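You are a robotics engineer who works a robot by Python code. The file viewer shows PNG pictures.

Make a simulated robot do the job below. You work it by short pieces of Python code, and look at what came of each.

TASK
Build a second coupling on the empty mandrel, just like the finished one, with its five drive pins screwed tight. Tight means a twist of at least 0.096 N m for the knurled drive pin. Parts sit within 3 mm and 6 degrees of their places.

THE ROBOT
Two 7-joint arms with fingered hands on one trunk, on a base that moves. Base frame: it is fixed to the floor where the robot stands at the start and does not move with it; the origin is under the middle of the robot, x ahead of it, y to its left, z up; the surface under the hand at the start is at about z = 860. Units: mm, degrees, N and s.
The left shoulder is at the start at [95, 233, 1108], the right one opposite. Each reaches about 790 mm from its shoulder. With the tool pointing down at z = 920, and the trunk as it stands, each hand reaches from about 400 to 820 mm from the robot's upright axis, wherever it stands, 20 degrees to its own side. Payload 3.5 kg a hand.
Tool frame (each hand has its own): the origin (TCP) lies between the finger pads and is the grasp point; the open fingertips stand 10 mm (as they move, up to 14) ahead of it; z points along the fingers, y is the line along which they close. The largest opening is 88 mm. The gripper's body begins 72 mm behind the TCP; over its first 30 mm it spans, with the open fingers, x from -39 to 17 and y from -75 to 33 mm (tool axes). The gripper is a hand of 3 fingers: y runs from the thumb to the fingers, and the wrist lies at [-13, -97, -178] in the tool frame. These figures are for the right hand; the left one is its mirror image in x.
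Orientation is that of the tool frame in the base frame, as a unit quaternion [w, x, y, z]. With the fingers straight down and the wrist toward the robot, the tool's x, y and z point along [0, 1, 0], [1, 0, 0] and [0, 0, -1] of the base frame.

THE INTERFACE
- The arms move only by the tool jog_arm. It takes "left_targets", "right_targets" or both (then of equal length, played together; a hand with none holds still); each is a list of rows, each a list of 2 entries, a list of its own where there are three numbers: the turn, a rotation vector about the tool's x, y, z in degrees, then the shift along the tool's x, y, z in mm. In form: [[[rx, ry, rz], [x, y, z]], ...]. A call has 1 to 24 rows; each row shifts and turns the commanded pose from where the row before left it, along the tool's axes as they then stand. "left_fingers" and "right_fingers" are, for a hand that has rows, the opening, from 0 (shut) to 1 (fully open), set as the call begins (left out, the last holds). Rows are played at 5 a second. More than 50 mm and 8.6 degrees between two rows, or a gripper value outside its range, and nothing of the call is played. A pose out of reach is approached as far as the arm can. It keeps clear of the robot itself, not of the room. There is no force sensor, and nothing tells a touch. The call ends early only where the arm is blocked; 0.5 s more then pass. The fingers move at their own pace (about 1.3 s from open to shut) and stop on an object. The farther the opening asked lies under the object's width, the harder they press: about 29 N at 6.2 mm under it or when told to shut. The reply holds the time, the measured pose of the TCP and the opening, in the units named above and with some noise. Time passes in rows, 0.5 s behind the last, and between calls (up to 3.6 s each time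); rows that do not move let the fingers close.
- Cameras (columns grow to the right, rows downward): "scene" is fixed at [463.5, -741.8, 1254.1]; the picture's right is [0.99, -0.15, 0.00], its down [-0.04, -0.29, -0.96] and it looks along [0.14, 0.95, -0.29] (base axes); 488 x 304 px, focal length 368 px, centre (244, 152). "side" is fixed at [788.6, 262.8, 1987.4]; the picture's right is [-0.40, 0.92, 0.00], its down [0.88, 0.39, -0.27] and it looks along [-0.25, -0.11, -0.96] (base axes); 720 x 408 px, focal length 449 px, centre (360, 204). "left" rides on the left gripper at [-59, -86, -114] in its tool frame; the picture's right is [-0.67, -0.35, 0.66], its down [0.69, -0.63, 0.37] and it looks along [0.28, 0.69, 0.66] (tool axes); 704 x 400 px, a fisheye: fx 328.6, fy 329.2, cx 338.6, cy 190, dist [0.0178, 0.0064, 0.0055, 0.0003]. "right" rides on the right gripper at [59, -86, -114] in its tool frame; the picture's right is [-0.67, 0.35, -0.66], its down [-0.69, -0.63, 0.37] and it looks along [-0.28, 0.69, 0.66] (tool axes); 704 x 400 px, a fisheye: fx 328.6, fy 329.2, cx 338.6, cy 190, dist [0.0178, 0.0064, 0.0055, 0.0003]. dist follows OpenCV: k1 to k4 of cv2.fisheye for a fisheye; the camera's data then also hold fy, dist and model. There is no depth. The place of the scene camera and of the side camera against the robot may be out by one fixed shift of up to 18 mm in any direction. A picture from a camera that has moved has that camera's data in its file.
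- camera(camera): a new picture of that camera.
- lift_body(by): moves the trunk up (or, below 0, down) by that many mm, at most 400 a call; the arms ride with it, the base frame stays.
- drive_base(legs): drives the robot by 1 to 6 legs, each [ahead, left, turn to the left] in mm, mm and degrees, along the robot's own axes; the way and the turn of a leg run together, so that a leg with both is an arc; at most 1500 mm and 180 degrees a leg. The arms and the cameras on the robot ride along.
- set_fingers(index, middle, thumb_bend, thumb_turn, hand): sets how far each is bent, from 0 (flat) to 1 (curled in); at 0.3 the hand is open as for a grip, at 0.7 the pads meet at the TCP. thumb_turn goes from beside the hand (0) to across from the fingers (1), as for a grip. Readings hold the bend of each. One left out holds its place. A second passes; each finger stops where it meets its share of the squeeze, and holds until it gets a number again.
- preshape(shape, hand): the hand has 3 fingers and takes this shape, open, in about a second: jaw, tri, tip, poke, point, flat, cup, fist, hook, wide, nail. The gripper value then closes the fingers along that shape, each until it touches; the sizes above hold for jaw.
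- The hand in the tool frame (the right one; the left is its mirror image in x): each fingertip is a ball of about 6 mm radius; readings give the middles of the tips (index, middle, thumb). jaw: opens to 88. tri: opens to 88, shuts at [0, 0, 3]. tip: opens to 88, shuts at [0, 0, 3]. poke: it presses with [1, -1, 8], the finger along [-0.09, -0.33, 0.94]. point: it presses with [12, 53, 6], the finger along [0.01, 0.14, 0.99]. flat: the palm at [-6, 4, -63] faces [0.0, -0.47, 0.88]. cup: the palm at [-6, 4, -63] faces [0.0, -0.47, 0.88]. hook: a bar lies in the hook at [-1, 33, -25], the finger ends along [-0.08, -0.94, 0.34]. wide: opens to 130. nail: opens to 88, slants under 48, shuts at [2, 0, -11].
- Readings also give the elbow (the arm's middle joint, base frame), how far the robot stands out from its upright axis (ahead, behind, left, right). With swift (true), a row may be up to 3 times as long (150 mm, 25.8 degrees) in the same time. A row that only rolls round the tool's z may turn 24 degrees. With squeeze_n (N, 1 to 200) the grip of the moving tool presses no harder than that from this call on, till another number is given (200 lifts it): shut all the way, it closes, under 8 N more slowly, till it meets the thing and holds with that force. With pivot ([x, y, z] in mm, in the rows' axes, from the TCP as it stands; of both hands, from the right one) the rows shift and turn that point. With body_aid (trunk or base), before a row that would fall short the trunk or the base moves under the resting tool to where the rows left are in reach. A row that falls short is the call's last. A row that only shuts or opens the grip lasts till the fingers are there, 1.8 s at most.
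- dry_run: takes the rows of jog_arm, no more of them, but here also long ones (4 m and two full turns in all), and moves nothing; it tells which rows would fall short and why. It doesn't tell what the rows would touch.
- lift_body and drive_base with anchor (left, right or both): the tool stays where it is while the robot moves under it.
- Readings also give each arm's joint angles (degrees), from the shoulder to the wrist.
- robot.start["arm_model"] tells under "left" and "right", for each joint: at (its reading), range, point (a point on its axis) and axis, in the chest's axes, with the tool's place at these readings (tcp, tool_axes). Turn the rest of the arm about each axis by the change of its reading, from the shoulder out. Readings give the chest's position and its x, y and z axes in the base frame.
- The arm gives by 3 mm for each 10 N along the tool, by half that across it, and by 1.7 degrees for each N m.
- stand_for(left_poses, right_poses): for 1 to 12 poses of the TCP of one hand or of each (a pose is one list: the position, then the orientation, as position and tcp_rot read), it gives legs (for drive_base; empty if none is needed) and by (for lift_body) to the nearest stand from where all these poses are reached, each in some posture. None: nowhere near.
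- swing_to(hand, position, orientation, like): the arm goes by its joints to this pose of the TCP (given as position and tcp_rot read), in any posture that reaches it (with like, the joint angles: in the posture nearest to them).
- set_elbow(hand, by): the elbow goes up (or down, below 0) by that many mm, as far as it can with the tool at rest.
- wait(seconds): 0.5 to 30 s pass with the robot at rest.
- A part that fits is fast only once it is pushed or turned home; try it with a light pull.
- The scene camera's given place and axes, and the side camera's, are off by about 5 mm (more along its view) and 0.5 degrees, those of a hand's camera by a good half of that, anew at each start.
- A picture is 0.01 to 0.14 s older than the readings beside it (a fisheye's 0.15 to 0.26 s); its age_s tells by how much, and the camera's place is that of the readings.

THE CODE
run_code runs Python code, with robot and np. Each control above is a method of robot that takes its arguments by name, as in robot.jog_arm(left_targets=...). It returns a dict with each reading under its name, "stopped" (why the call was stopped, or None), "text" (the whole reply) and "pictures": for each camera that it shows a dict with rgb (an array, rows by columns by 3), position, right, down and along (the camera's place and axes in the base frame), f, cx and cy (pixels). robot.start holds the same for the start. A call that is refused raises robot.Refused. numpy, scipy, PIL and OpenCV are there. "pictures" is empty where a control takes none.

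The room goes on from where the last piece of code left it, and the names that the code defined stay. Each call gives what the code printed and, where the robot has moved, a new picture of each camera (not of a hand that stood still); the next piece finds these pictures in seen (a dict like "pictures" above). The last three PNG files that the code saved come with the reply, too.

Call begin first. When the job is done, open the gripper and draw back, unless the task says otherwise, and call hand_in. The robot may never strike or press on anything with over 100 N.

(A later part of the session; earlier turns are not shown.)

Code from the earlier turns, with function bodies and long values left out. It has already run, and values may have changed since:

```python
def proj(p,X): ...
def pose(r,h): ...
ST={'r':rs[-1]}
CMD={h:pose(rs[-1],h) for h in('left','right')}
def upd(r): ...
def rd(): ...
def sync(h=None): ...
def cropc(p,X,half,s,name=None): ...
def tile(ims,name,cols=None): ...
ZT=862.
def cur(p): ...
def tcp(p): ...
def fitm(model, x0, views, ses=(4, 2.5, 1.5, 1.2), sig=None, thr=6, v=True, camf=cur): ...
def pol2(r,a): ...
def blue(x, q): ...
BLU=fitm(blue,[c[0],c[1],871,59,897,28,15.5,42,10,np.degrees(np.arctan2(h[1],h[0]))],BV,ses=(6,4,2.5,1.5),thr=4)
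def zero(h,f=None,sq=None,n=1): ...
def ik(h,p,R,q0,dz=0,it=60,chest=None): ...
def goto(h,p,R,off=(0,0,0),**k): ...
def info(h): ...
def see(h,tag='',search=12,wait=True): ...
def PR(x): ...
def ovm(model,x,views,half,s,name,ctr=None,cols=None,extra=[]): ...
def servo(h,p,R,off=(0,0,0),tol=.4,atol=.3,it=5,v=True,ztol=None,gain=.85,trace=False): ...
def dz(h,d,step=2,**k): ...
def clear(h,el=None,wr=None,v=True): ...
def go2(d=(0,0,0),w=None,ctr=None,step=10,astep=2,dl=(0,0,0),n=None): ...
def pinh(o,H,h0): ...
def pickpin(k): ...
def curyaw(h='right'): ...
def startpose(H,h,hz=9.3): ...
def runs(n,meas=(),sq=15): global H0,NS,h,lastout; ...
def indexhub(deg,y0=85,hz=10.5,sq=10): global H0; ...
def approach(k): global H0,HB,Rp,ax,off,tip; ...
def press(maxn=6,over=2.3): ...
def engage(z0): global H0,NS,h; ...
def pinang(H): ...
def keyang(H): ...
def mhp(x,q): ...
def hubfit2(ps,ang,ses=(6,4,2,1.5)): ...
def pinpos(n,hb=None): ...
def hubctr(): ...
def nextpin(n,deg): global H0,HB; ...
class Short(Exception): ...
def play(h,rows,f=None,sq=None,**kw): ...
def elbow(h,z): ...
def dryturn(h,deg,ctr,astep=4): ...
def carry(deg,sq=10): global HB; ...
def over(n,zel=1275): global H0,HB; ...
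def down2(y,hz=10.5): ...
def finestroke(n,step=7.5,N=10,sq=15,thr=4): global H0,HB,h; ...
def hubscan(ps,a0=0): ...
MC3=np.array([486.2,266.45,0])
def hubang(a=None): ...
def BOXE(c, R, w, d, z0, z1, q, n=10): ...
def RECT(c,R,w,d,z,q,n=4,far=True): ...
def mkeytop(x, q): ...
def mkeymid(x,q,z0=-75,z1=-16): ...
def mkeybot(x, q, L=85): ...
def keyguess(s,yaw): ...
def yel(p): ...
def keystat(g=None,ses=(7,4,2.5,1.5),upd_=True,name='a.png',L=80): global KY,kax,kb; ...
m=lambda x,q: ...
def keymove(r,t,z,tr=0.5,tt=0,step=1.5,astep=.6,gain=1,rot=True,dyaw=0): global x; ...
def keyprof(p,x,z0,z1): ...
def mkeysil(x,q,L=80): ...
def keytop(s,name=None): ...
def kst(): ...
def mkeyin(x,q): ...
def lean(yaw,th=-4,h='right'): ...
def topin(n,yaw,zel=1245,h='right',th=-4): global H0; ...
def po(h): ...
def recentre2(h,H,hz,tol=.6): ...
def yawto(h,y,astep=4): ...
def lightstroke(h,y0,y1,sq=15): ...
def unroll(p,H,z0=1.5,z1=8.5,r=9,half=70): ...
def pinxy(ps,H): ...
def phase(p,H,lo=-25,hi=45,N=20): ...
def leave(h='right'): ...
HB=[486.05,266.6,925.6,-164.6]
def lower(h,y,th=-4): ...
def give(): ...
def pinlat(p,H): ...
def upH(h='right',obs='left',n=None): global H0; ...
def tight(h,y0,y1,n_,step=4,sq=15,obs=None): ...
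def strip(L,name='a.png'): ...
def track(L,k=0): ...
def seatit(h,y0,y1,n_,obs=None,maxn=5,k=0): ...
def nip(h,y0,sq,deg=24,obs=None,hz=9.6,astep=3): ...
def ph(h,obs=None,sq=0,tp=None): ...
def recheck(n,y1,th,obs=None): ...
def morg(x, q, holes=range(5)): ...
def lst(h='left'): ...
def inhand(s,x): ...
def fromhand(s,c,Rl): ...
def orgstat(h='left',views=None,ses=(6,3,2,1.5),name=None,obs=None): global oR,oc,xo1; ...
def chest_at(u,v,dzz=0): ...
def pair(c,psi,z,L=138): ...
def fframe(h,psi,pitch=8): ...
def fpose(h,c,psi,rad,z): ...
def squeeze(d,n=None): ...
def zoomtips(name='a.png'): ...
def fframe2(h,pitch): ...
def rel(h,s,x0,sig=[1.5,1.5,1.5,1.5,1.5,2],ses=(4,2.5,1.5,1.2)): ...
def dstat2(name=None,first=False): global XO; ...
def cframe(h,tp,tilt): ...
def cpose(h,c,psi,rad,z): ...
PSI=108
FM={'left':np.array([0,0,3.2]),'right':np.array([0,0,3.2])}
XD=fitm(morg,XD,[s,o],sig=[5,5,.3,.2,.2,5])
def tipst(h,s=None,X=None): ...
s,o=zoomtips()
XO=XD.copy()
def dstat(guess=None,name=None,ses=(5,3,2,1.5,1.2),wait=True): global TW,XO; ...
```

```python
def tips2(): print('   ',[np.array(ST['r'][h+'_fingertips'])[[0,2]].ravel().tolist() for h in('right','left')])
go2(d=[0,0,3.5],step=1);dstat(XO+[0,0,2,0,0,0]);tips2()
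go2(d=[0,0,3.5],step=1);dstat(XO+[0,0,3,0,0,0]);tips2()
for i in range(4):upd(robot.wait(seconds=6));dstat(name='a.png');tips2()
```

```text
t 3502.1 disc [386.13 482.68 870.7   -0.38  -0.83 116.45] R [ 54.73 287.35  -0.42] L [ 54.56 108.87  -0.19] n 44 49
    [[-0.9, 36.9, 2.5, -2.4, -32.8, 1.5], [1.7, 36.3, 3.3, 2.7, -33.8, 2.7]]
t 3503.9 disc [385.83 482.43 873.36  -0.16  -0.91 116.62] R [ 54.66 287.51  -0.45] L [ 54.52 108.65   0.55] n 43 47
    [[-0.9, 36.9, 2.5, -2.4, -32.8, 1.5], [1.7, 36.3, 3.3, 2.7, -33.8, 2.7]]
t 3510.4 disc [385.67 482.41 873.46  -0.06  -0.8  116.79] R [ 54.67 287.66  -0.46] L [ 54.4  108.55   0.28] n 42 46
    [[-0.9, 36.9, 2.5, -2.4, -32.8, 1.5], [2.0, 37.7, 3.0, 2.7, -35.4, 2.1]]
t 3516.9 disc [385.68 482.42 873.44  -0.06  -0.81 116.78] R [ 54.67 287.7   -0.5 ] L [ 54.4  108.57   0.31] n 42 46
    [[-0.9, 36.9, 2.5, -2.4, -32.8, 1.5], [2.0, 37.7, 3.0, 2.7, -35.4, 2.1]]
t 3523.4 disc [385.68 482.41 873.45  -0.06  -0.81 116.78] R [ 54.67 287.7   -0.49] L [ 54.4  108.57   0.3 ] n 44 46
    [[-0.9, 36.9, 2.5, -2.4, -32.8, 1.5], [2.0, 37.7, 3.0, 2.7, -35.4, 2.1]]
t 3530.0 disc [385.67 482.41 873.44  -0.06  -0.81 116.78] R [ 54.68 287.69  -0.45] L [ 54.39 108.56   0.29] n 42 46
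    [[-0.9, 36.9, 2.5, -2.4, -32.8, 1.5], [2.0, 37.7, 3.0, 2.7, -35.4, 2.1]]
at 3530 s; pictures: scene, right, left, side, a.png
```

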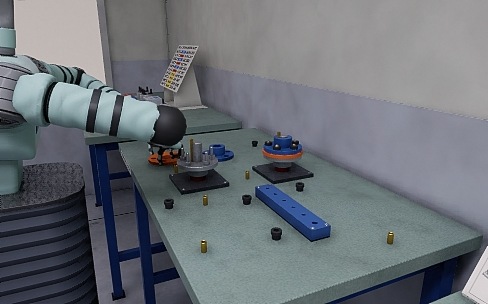

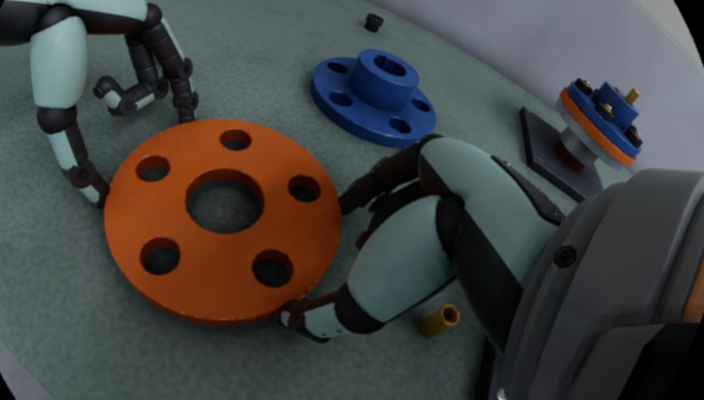

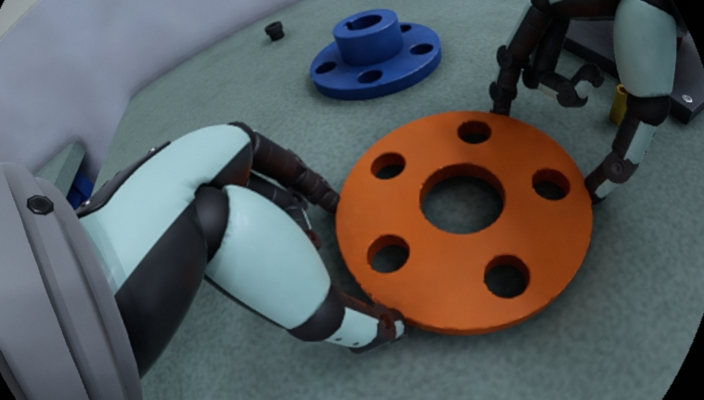

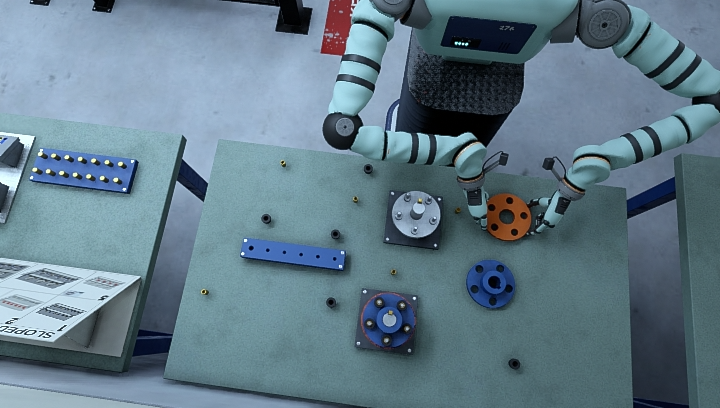

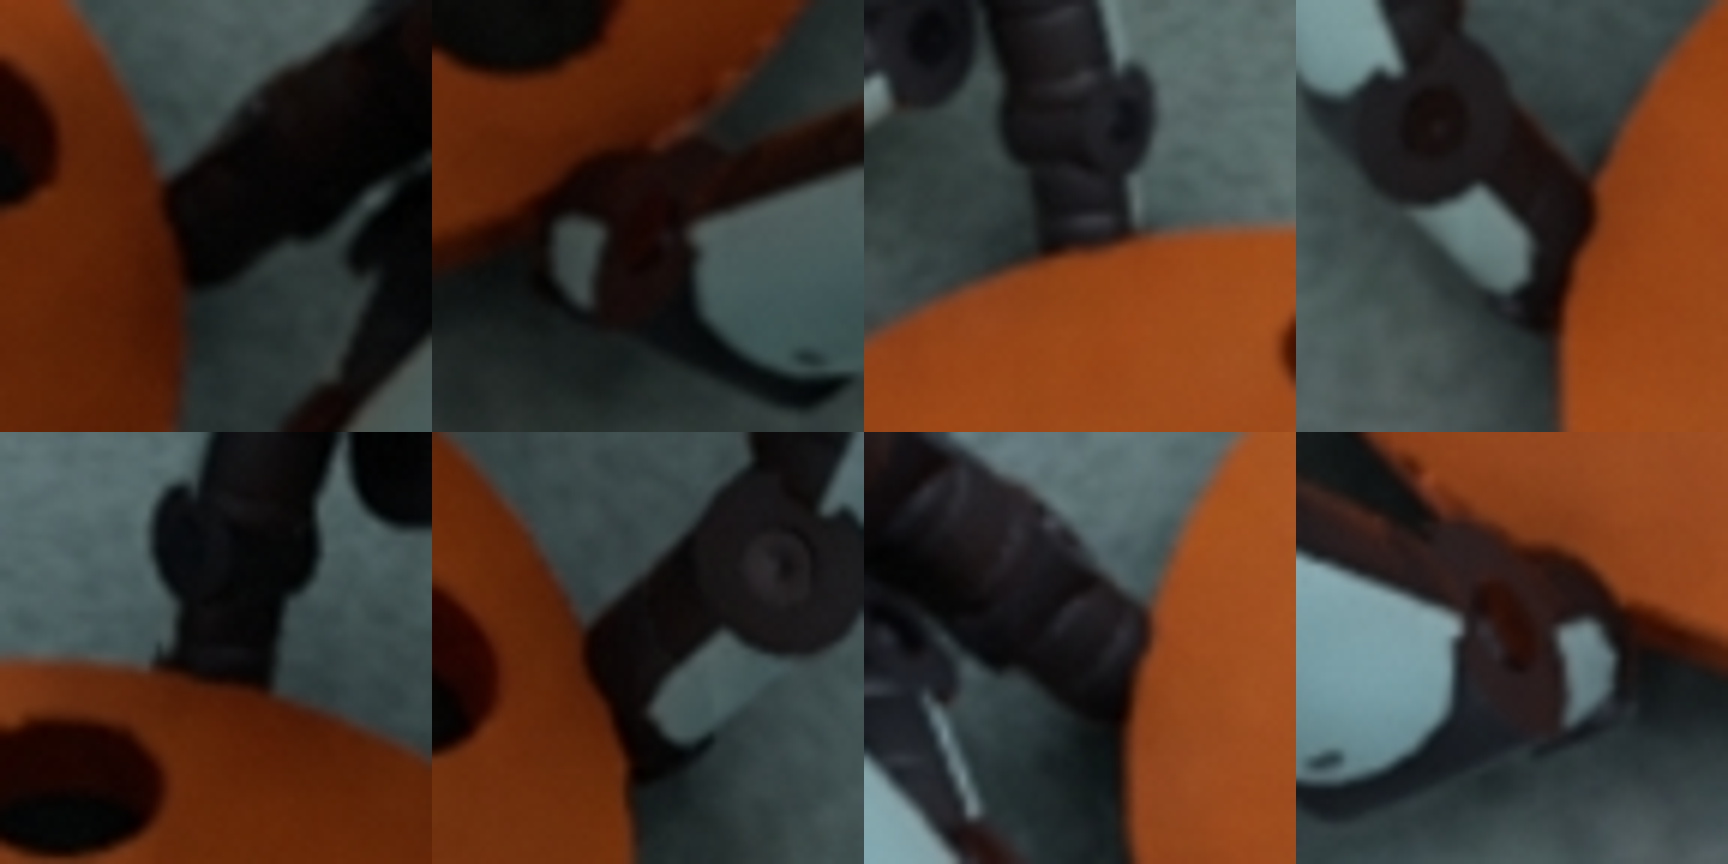

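```python
def mv(d=(0,0,0),ang=0,step=4,astep=1,name=None,w=None,dl=(0,0,0)):
    d=np.array(d,float);off=np.mean([CMD[h][0]-tcp(LASTV[h])[0] for h in('left','right')],0)
    w=np.array([0,0,ang],float) if w is None else np.array(w,float)
    r=go2(d=d,w=w,ctr=XO[:3]+off,step=step,astep=astep,dl=dl)
    s,o=dstat(XO+np.r_[d,w],name=name);LASTV.update(right=s,left=o);return s,o
s,o=dstat();LASTV={'right':s,'left':o}
mv([0,0,2],step=1)
mv([0,35,0]);mv([0,-35,0],-8);mv([25,10,0],0);mv([-25,-10,0],4,name='a.png');tips2()
```

```text
t 3530.5 disc [385.67 482.41 873.45  -0.07  -0.8  116.79] R [ 54.66 287.69  -0.45] L [ 54.38 108.57   0.3 ] n 43 46
t 3531.6 disc [385.76 482.81 875.66   0.01  -0.84 116.88] R [ 54.92 287.82  -0.47] L [ 54.56 108.72   0.39] n 42 45
t 3534.8 disc [384.82 518.19 875.73  -0.57  -1.02 116.95] R [ 55.13 287.61  -0.2 ] L [ 54.47 108.48   0.47] n 45 42
t 3537.9 disc [385.61 483.23 874.92   0.13  -0.96 109.12] R [ 54.45 279.55  -0.49] L [ 53.64 100.48   1.14] n 40 47
t 3540.7 disc [410.34 493.25 875.28  -0.57  -1.16 109.49] R [ 54.71 279.75   0.2 ] L [ 53.76 100.71   1.02] n 27 31
t 3543.6 disc [385.41 482.03 874.55  -0.62  -1.16 113.68] R [ 54.74 284.12  -0.09] L [ 53.82 104.96   1.37] n 37 47
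    [[-0.9, 36.9, 2.5, -2.9, -34.6, 1.8], [2.0, 38.2, 3.2, 3.0, -36.4, 3.4]]
at 3544 s; pictures: scene, right, left, side, a.png
```

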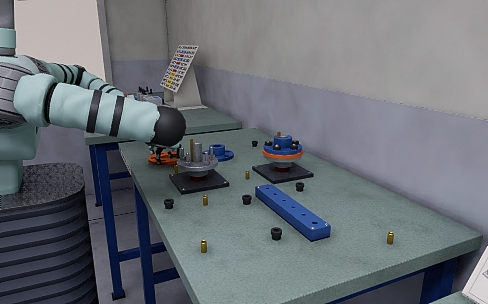

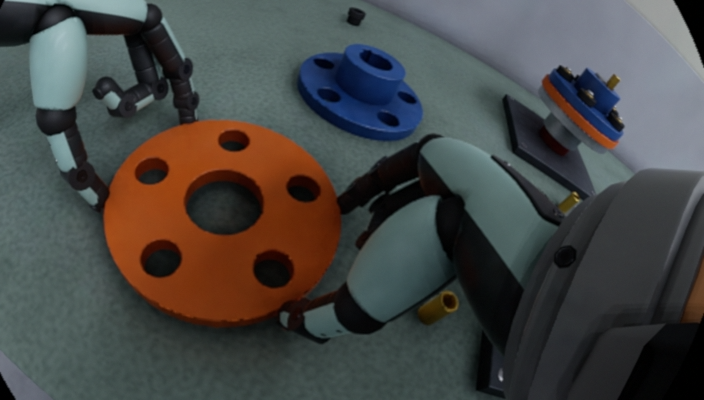

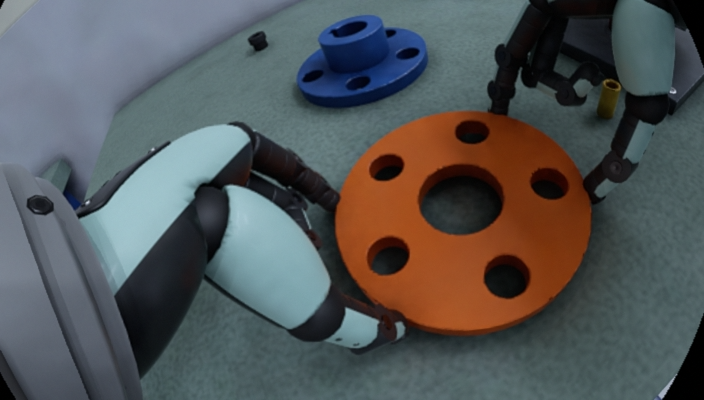

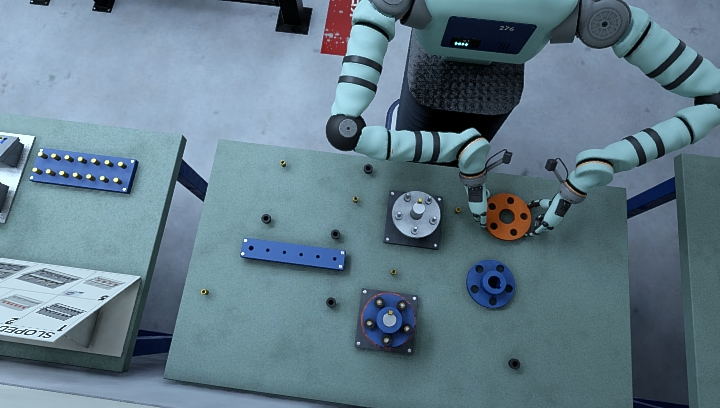

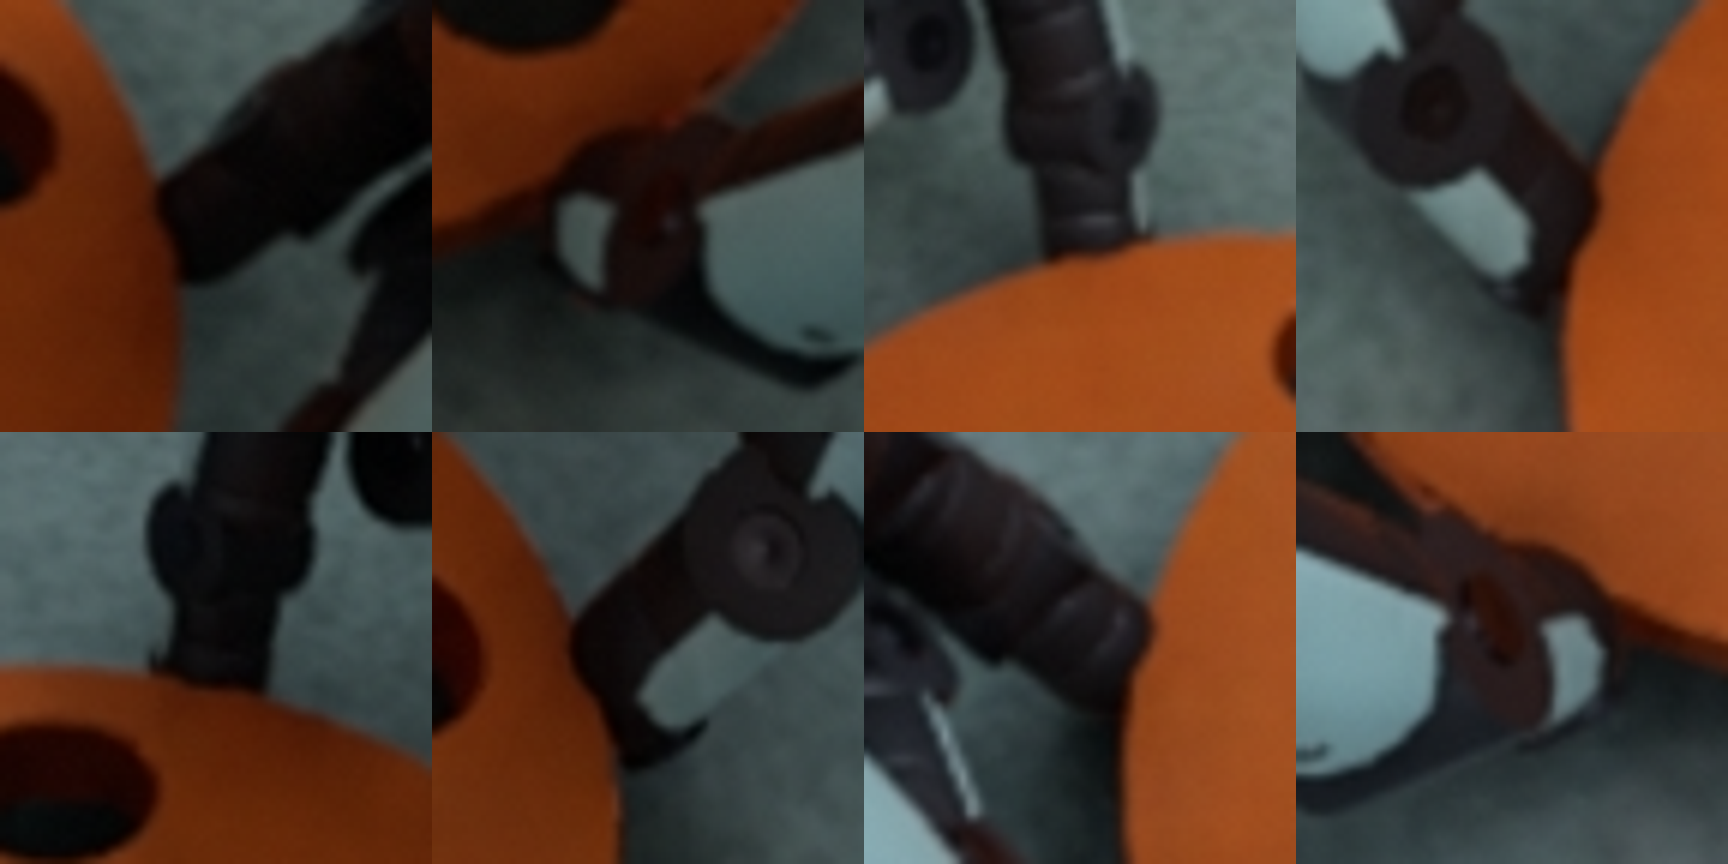

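```python
mv([30,6,0],0)
mv([0,0,-(XO[2]-869.2)-1.0],step=1.5)
PSI=105
squeeze(-6);s,o=dstat();LASTV.update(right=s,left=o);tips2()
XD=XO.copy()
for h in('right','left'):
    q=ST['r'][h+'_joint angles'];o_=[]
    for c,ps,z in[(XD,105,867),(XD,105,915),(BLU,105,915),(BLU,105,902),(BLU,100,1010),(MC3,80,1010),(MC3,80,930),(MC3,95,1010),(MC3,95,930)]:
        p,R=cpose(h,c,ps,54,z);q,mg,el=ik(h,p-R@FM[h],R,q);o_.append((int(mg),int(q[5]),int(el[2])))
    print(h,o_)
print(BLU)
xb=fitm(blue,[561.35,501.56,870.7,59,898.3,28,15.25,44,10.15,168.45],[s,o],sig=[2,2,.5,.3,.5,.3,.3,.3,.3,3])
```

```text
t 3546.7 disc [415.78 489.27 874.52   0.23  -0.76 113.47] R [ 54.64 283.54   0.19] L [ 53.58 104.52   1.02] n 28 31
t 3548.5 disc [416.26 489.44 868.97   0.11  -0.17 113.69] R [ 54.63 283.78  -0.31] L [ 53.71 104.87   0.84] n 27 31
t 3551.6 disc [415.49 488.15 869.04   0.18  -0.15 112.8 ] R [ 58.59 284.02   0.25] L [ 58.99 104.59   0.33] n 31 34
    [[0.3, 37.4, 4.1, 0.2, -36.4, 3.4], [-0.2, 37.5, 4.3, -0.3, -36.3, 1.9]]
right [(41, -84, 1021), (37, -93, 1026), (47, -65, 1073), (48, -62, 1073), (52, -78, 1132), (8, -111, 1110), (11, -115, 976), (14, -104, 1044), (16, -96, 984)]
left [(25, -45, 1103), (22, -51, 1121), (59, -51, 1096), (60, -50, 1086), (60, -63, 1135), (45, -66, 1130), (47, -59, 1082), (36, -77, 1129), (38, -72, 1072)]
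[561.35 501.56 870.88  58.49 898.3   27.92  15.01  43.98  10.   168.45]
fit [561.77 501.68 870.45  58.56 898.38  27.85  14.88  44.07   9.72 168.45] n 252 med 0.15 sd [0.19 0.06 0.14 0.14 0.09 0.09 0.09 0.09 0.11 0.11]
at 3552 s; pictures: scene, right, left, side
```

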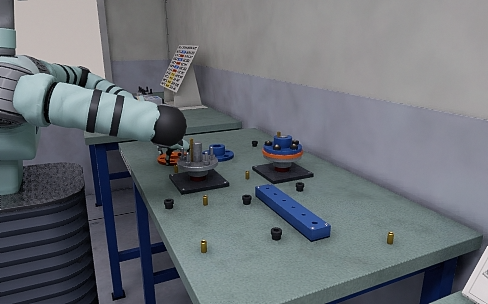

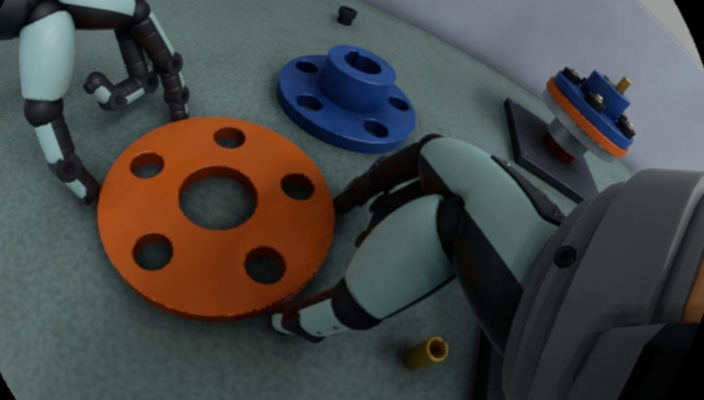

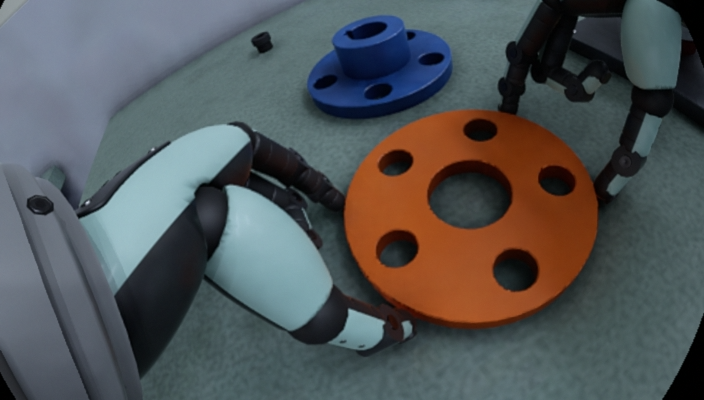

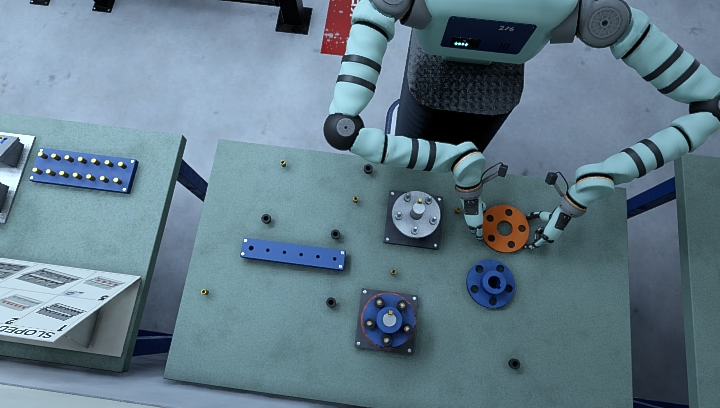

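```python
squeeze(-1.5)
go2(d=[0,0,-3],step=1);s,o=dstat()
u=pol2(1,PSI)
go2(d=u*4+[0,0,-.3],dl=-8*u,step=1.5);dstat()
go2(d=u*4+[0,0,-1.2],dl=-8*u,step=1);s,o=dstat();LASTV.update(right=s,left=o);tips2()
go2(d=[0,0,5],step=1);s,o=dstat(XO+[0,0,1.5,0,0,0])
mv([0,0,4],step=1,name='a.png');tips2()
```

```text
t 3553.9 disc [415.54 488.17 868.97   0.13  -0.19 112.79] R [ 61.07 283.81  -2.02] L [ 61.52 102.81  -1.18] n 31 35
t 3556.7 disc [414.56 489.03 868.95   0.1   -0.16 113.62] R [ 58.12 283.9   -1.25] L [ 56.42 103.69  -0.56] n 34 35
t 3559.7 disc [414.66 488.13 868.97   0.1   -0.13 113.11] R [ 55.07 284.72  -0.75] L [ 55.69 103.83  -0.26] n 31 34
    [[-2.1, 35.0, 3.0, -3.0, -34.3, 3.1], [1.6, 31.1, 3.7, 2.4, -33.8, 2.6]]
t 3561.4 disc [414.79 487.59 869.72  -0.32  -0.76 112.67] R [ 54.23 284.44  -0.19] L [ 55.09 103.31   0.2 ] n 29 33
t 3562.9 disc [414.99 488.13 872.67   0.62  -0.68 112.74] R [ 53.94 284.46   0.  ] L [ 55.12 103.39   0.39] n 28 33
    [[-2.1, 35.0, 3.0, -2.3, -34.9, 2.6], [1.6, 31.1, 3.7, 4.2, -33.4, 1.7]]
at 3563 s; pictures: scene, right, left, side, a.png
```

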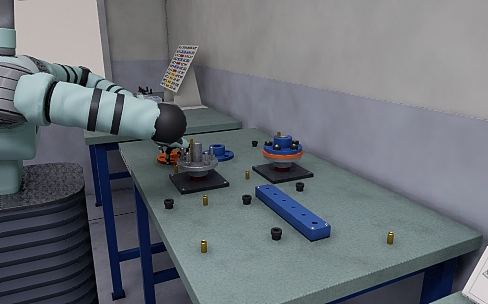

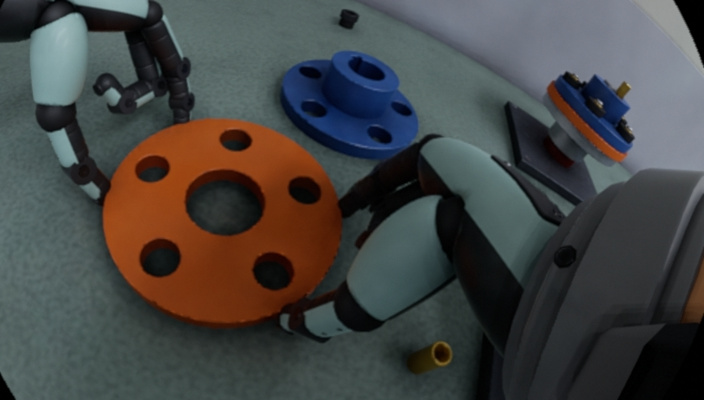

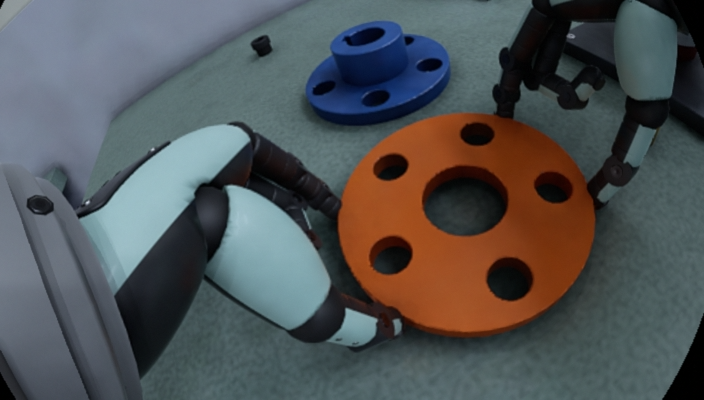

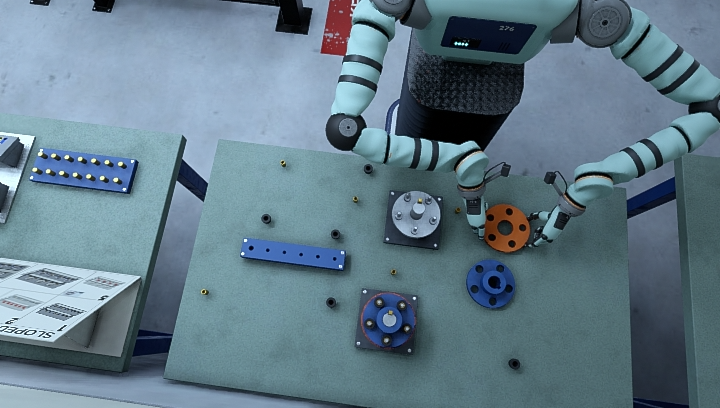

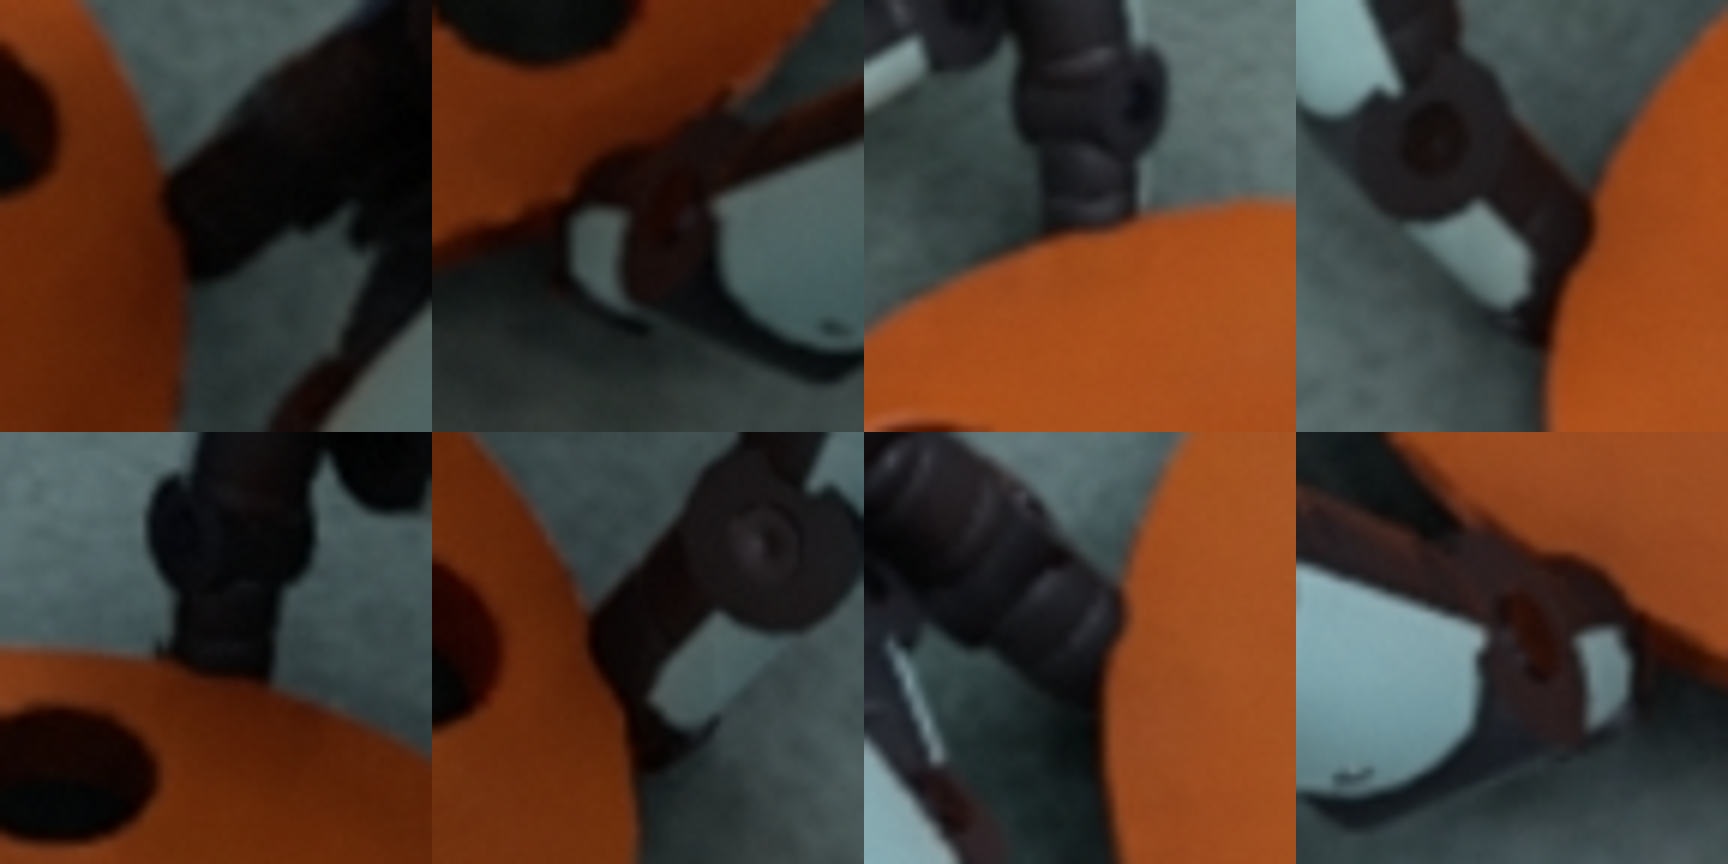

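```python
e=np.r_[BLU[:2]-XO[:2],0];e/=np.linalg.norm(e)
mv(e*30+[0,0,914-XO[2]],step=4)
print(XO)
d=np.r_[BLU[:2]-XO[:2],914-XO[2]];assert abs(d[2])<2.5
mv(d*[.55,.55,1],step=5)
d=np.r_[BLU[:2]-XO[:2],913-XO[2]];assert abs(d[2])<3.5
mv(d,step=5,name='a.png');tips2();clear('right')
```

```text
t 3566.8 disc [444.66 489.24 915.33   0.57  -1.13 113.45] R [ 53.21 284.93   0.75] L [ 55.37 103.63   0.31] n 38 41
[444.66 489.24 915.33   0.57  -1.13 113.45]
t 3570.7 disc [508.23 497.33 912.18   0.91  -0.95 113.74] R [ 52.89 285.85   0.63] L [ 55.69 103.53   0.54] n 80 88
t 3574.4 disc [562.51 499.64 912.33   0.69  -1.18 112.95] R [ 53.19 284.9    0.5 ] L [ 55.83 102.22   0.58] n 97 95
    [[-1.8, 36.0, 3.2, -3.5, -36.0, 1.8], [2.4, 31.1, 3.0, 3.6, -32.6, 2.1]]
right elbow [ 418.6   63.6 1122.8] clear [(41, 'fore', 'key'), (50, 'fore', 'mandrel'), (62, 'fore', 'hubpins'), (113, 'cam', 'hubpins')]
at 3574 s; pictures: scene, right, left, side, a.png
```

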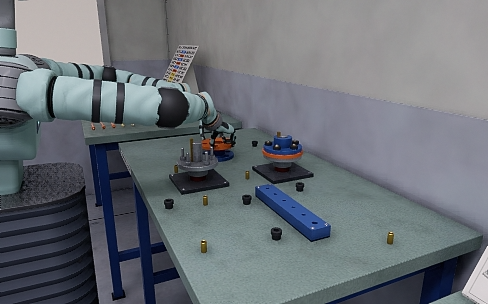

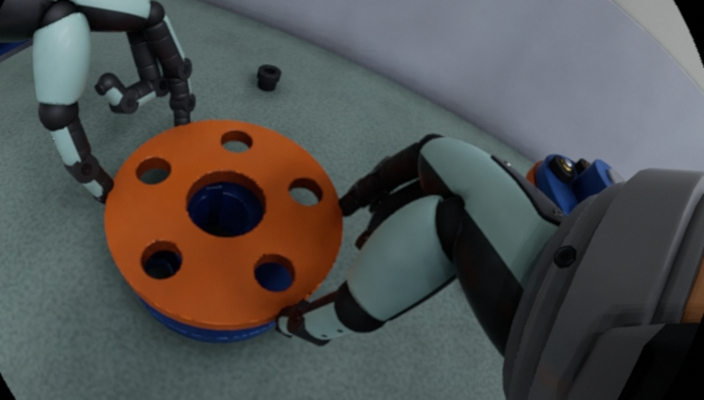

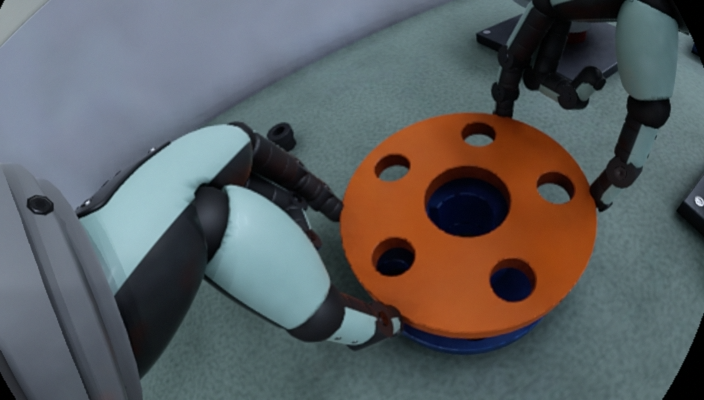

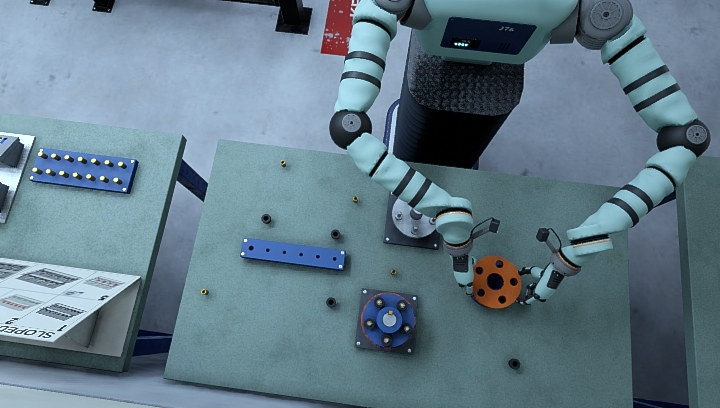

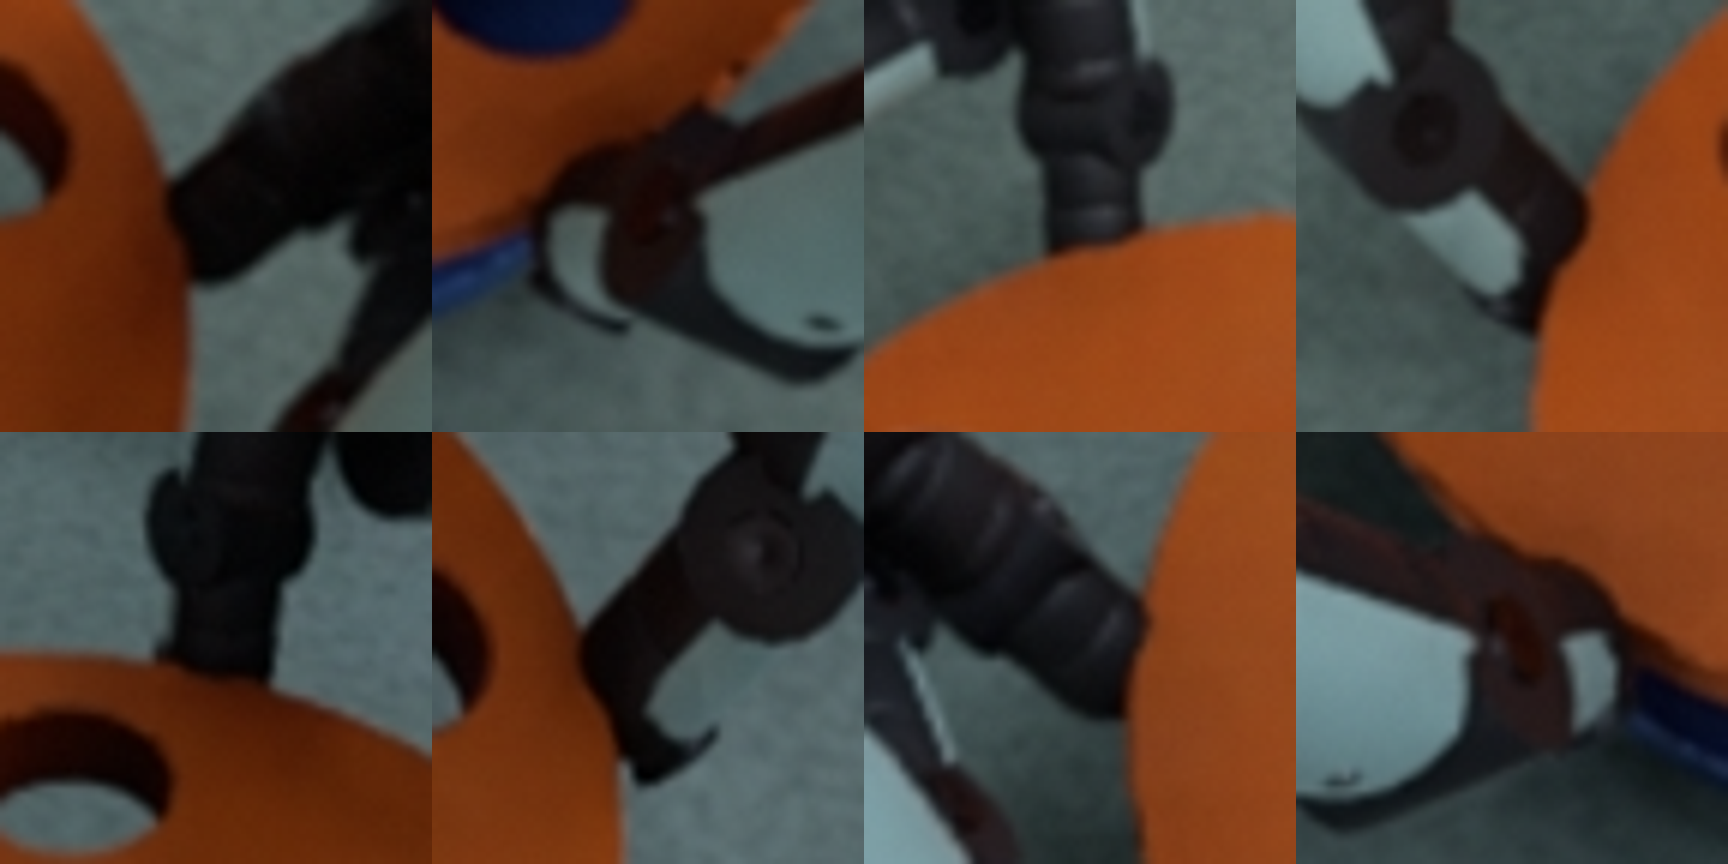

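```python
TA=HB[3]+36+216;print(TA)
mv([-1,2,0],-12,astep=1.5);clear('right');info('right')
mv(np.r_[BLU[:2]-XO[:2],0],TA-XO[5],astep=1.5);clear('right');info('right')
mv([0,0,908.7-XO[2]-1.2],step=1)
PSI=np.mean([curyaw('right'),curyaw('left')])+90;print(PSI,curyaw('right'),curyaw('left'))
squeeze(-9);s,o=dstat(name='a.png');LASTV.update(right=s,left=o);tips2()
```

```text
87.80000000000001
t 3577.2 disc [561.34 501.78 912.64  -0.21  -1.39 101.53] R [ 53.14 273.84   0.54] L [56.11 90.64  0.73] n 99 90
right elbow [ 415.7   75.7 1122.5] clear [(45, 'fore', 'key'), (57, 'fore', 'mandrel'), (67, 'fore', 'hubpins'), (129, 'cam', 'hubpins')]
right w 60.2 tips [[-1.8, 36.0, 3.2], [-7.9, -2.6, -40.8], [-3.1, -36.5, 1.2]] q [86.6, 27.3, -78.8, 79.3, 61.8, -69.8, 125.9] elbow [415.7, 75.7, 1122.5]
t 3580.6 disc [561.29 502.28 912.36  -0.25  -1.34  87.89] R [ 52.68 260.38   0.85] L [56.12 76.95  0.93] n 95 87
right elbow [ 414.2   99.8 1121.7] clear [(56, 'fore', 'key'), (68, 'fore', 'mandrel'), (75, 'fore', 'hubpins'), (136, 'cam', 'blue')]
right w 59.8 tips [[-1.8, 36.0, 3.2], [-7.9, -2.6, -40.8], [-3.7, -36.9, 1.7]] q [87.2, 22.8, -78.6, 79.9, 63.7, -86.6, 146.5] elbow [414.2, 99.8, 1121.7]
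t 3582.5 disc [560.75 501.95 909.11  -0.19  -0.76  87.78] R [ 52.55 260.12   0.54] L [56.01 77.02  0.45] n 98 87
78.26443801422559 -11.715839144427457 -11.755284827121367
t 3586.9 disc [561.39 500.91 908.81   0.15  -0.16  86.52] R [ 59.02 259.17   0.67] L [63.02 76.67  0.53] n 94 86
    [[-0.5, 36.7, 4.3, 0.0, -36.5, 2.9], [0.8, 37.7, 4.0, 0.8, -38.2, 3.1]]
at 3587 s; pictures: scene, right, left, side, a.png
```

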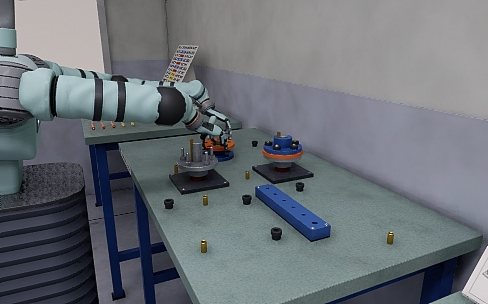

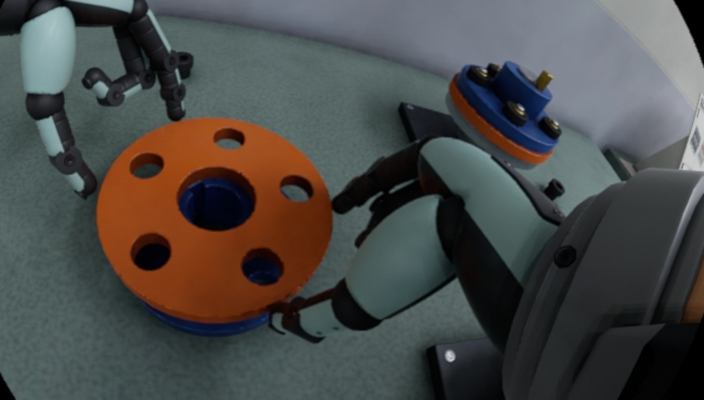

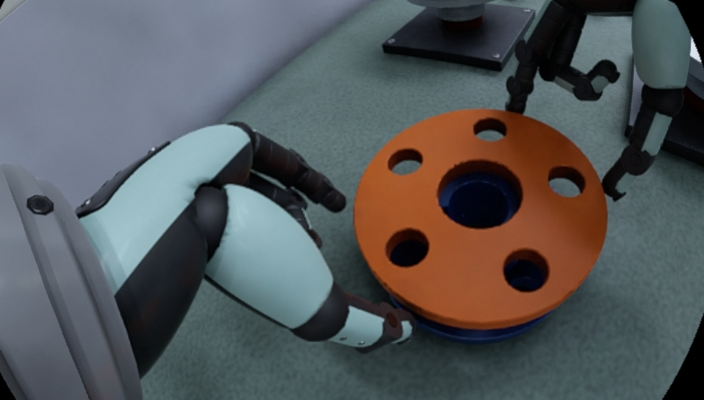

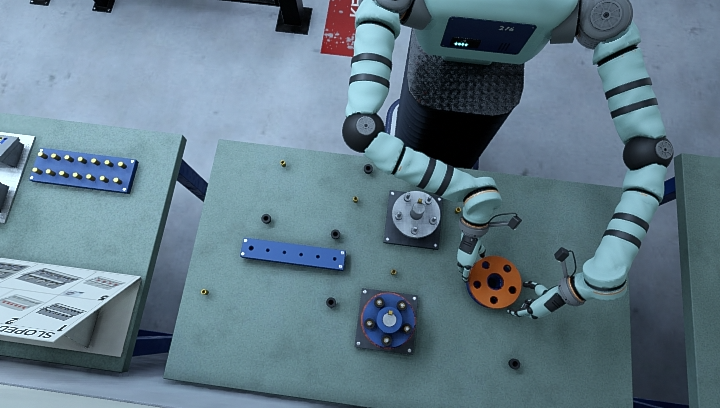

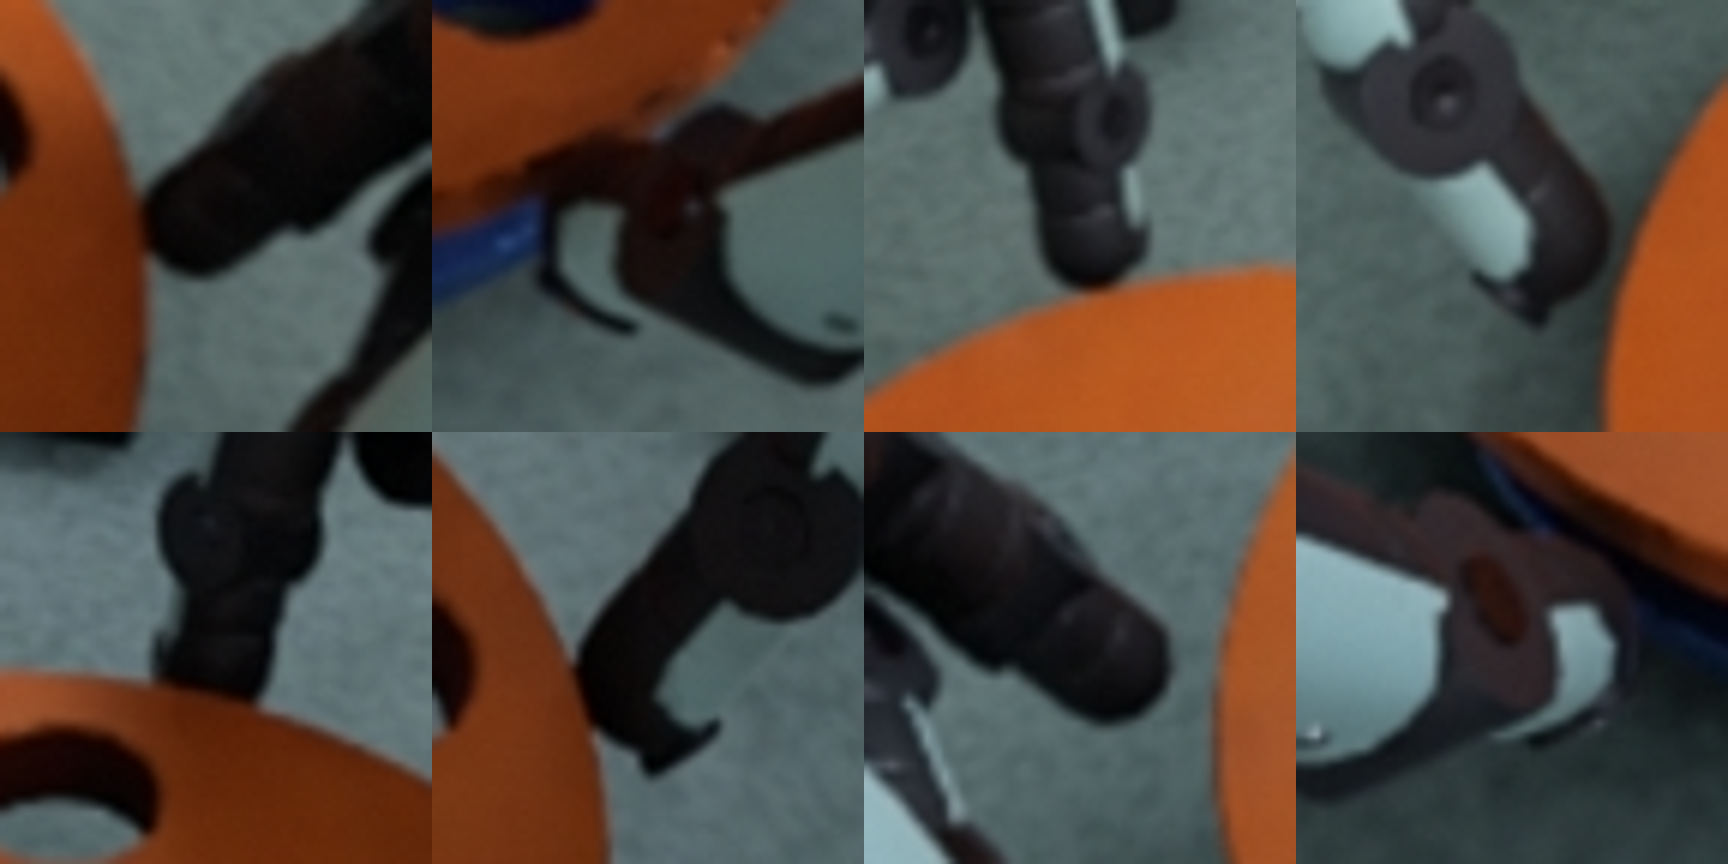

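```python
go2(d=-pol2(1,PSI)*9,dl=pol2(1,PSI)*14,step=2)
elbow('right',1150);sync('right')
off=np.mean([CMD[h][0]-tcp(see(h))[0] for h in('left','right')],0)
go2(w=[0,0,109-PSI],ctr=XO[:3]+off,astep=2);PSI=109
s,o=dstat();XD=XO.copy();clear('right')
for h in('left','right'):
    p,R=cpose(h,XD,PSI,63,XD[2]-5.3);servo(h,p,R,FM[h],tol=.6,ztol=.6,it=4)
dstat();squeeze(4);dstat()
for i in range(3):
    squeeze(1.7);s,o=dstat(name='a.png');tips2()
LASTV.update(right=s,left=o)
```

```text
right w 65.5 tips [[-0.5, 36.7, 4.3], [-7.9, -2.6, -40.8], [0.0, -36.5, 2.9]] q [91.3, 26.4, -86.5, 84.3, 65.5, -82.2, 151.3] elbow [417.6, 89.5, 1142.4]
t 3595.4 disc [561.42 500.87 908.82   0.25  -0.    86.61] R [ 67.21 290.09   0.53] L [ 66.39 109.55   1.23] n 108 100
right elbow [ 420.9   60.6 1144.2] clear [(44, 'fore', 'key'), (49, 'fore', 'mandrel'), (58, 'fore', 'hubpins'), (99, 'cam', 'hubpins')]
servo left 3 e [-0.32 -0.07 -0.09] w [-0.07  0.09 -0.1 ] n 95
servo right 2 e [ 0.34 -0.12  0.18] w [-0.14  0.07 -0.02] n 100
t 3603.7 disc [561.43 500.87 908.79   0.23  -0.02  86.6 ] R [ 62.8  288.75  -5.23] L [ 62.98 108.75  -5.41] n 99 91
t 3606.5 disc [561.43 500.88 908.8    0.23  -0.01  86.59] R [ 58.56 289.05  -3.73] L [ 58.49 109.    -5.12] n 97 88
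t 3608.0 disc [561.25 501.43 908.81   0.2   -0.08  87.25] R [ 56.97 288.55  -3.22] L [ 57.09 108.53  -4.94] n 98 90
    [[0.1, 36.9, 3.1, 0.0, -36.5, 2.9], [0.8, 37.7, 4.0, -0.1, -38.3, 3.5]]
t 3609.6 disc [561.18 501.65 908.92   0.37   0.15  87.28] R [ 55.8  288.57  -3.41] L [ 56.08 108.75  -5.07] n 96 89
    [[0.1, 36.9, 3.1, 0.0, -36.5, 2.9], [-0.5, 37.0, 2.5, 0.3, -37.8, 1.9]]
t 3611.2 disc [562.02 500.79 908.98   0.58   0.11  87.95] R [ 54.91 288.78  -3.03] L [ 55.46 109.12  -5.15] n 94 90
    [[0.1, 36.9, 3.1, -1.8, -38.5, 3.5], [-0.5, 37.0, 2.5, 0.0, -37.3, 2.8]]
at 3611 s; pictures: scene, right, left, side, a.png
```

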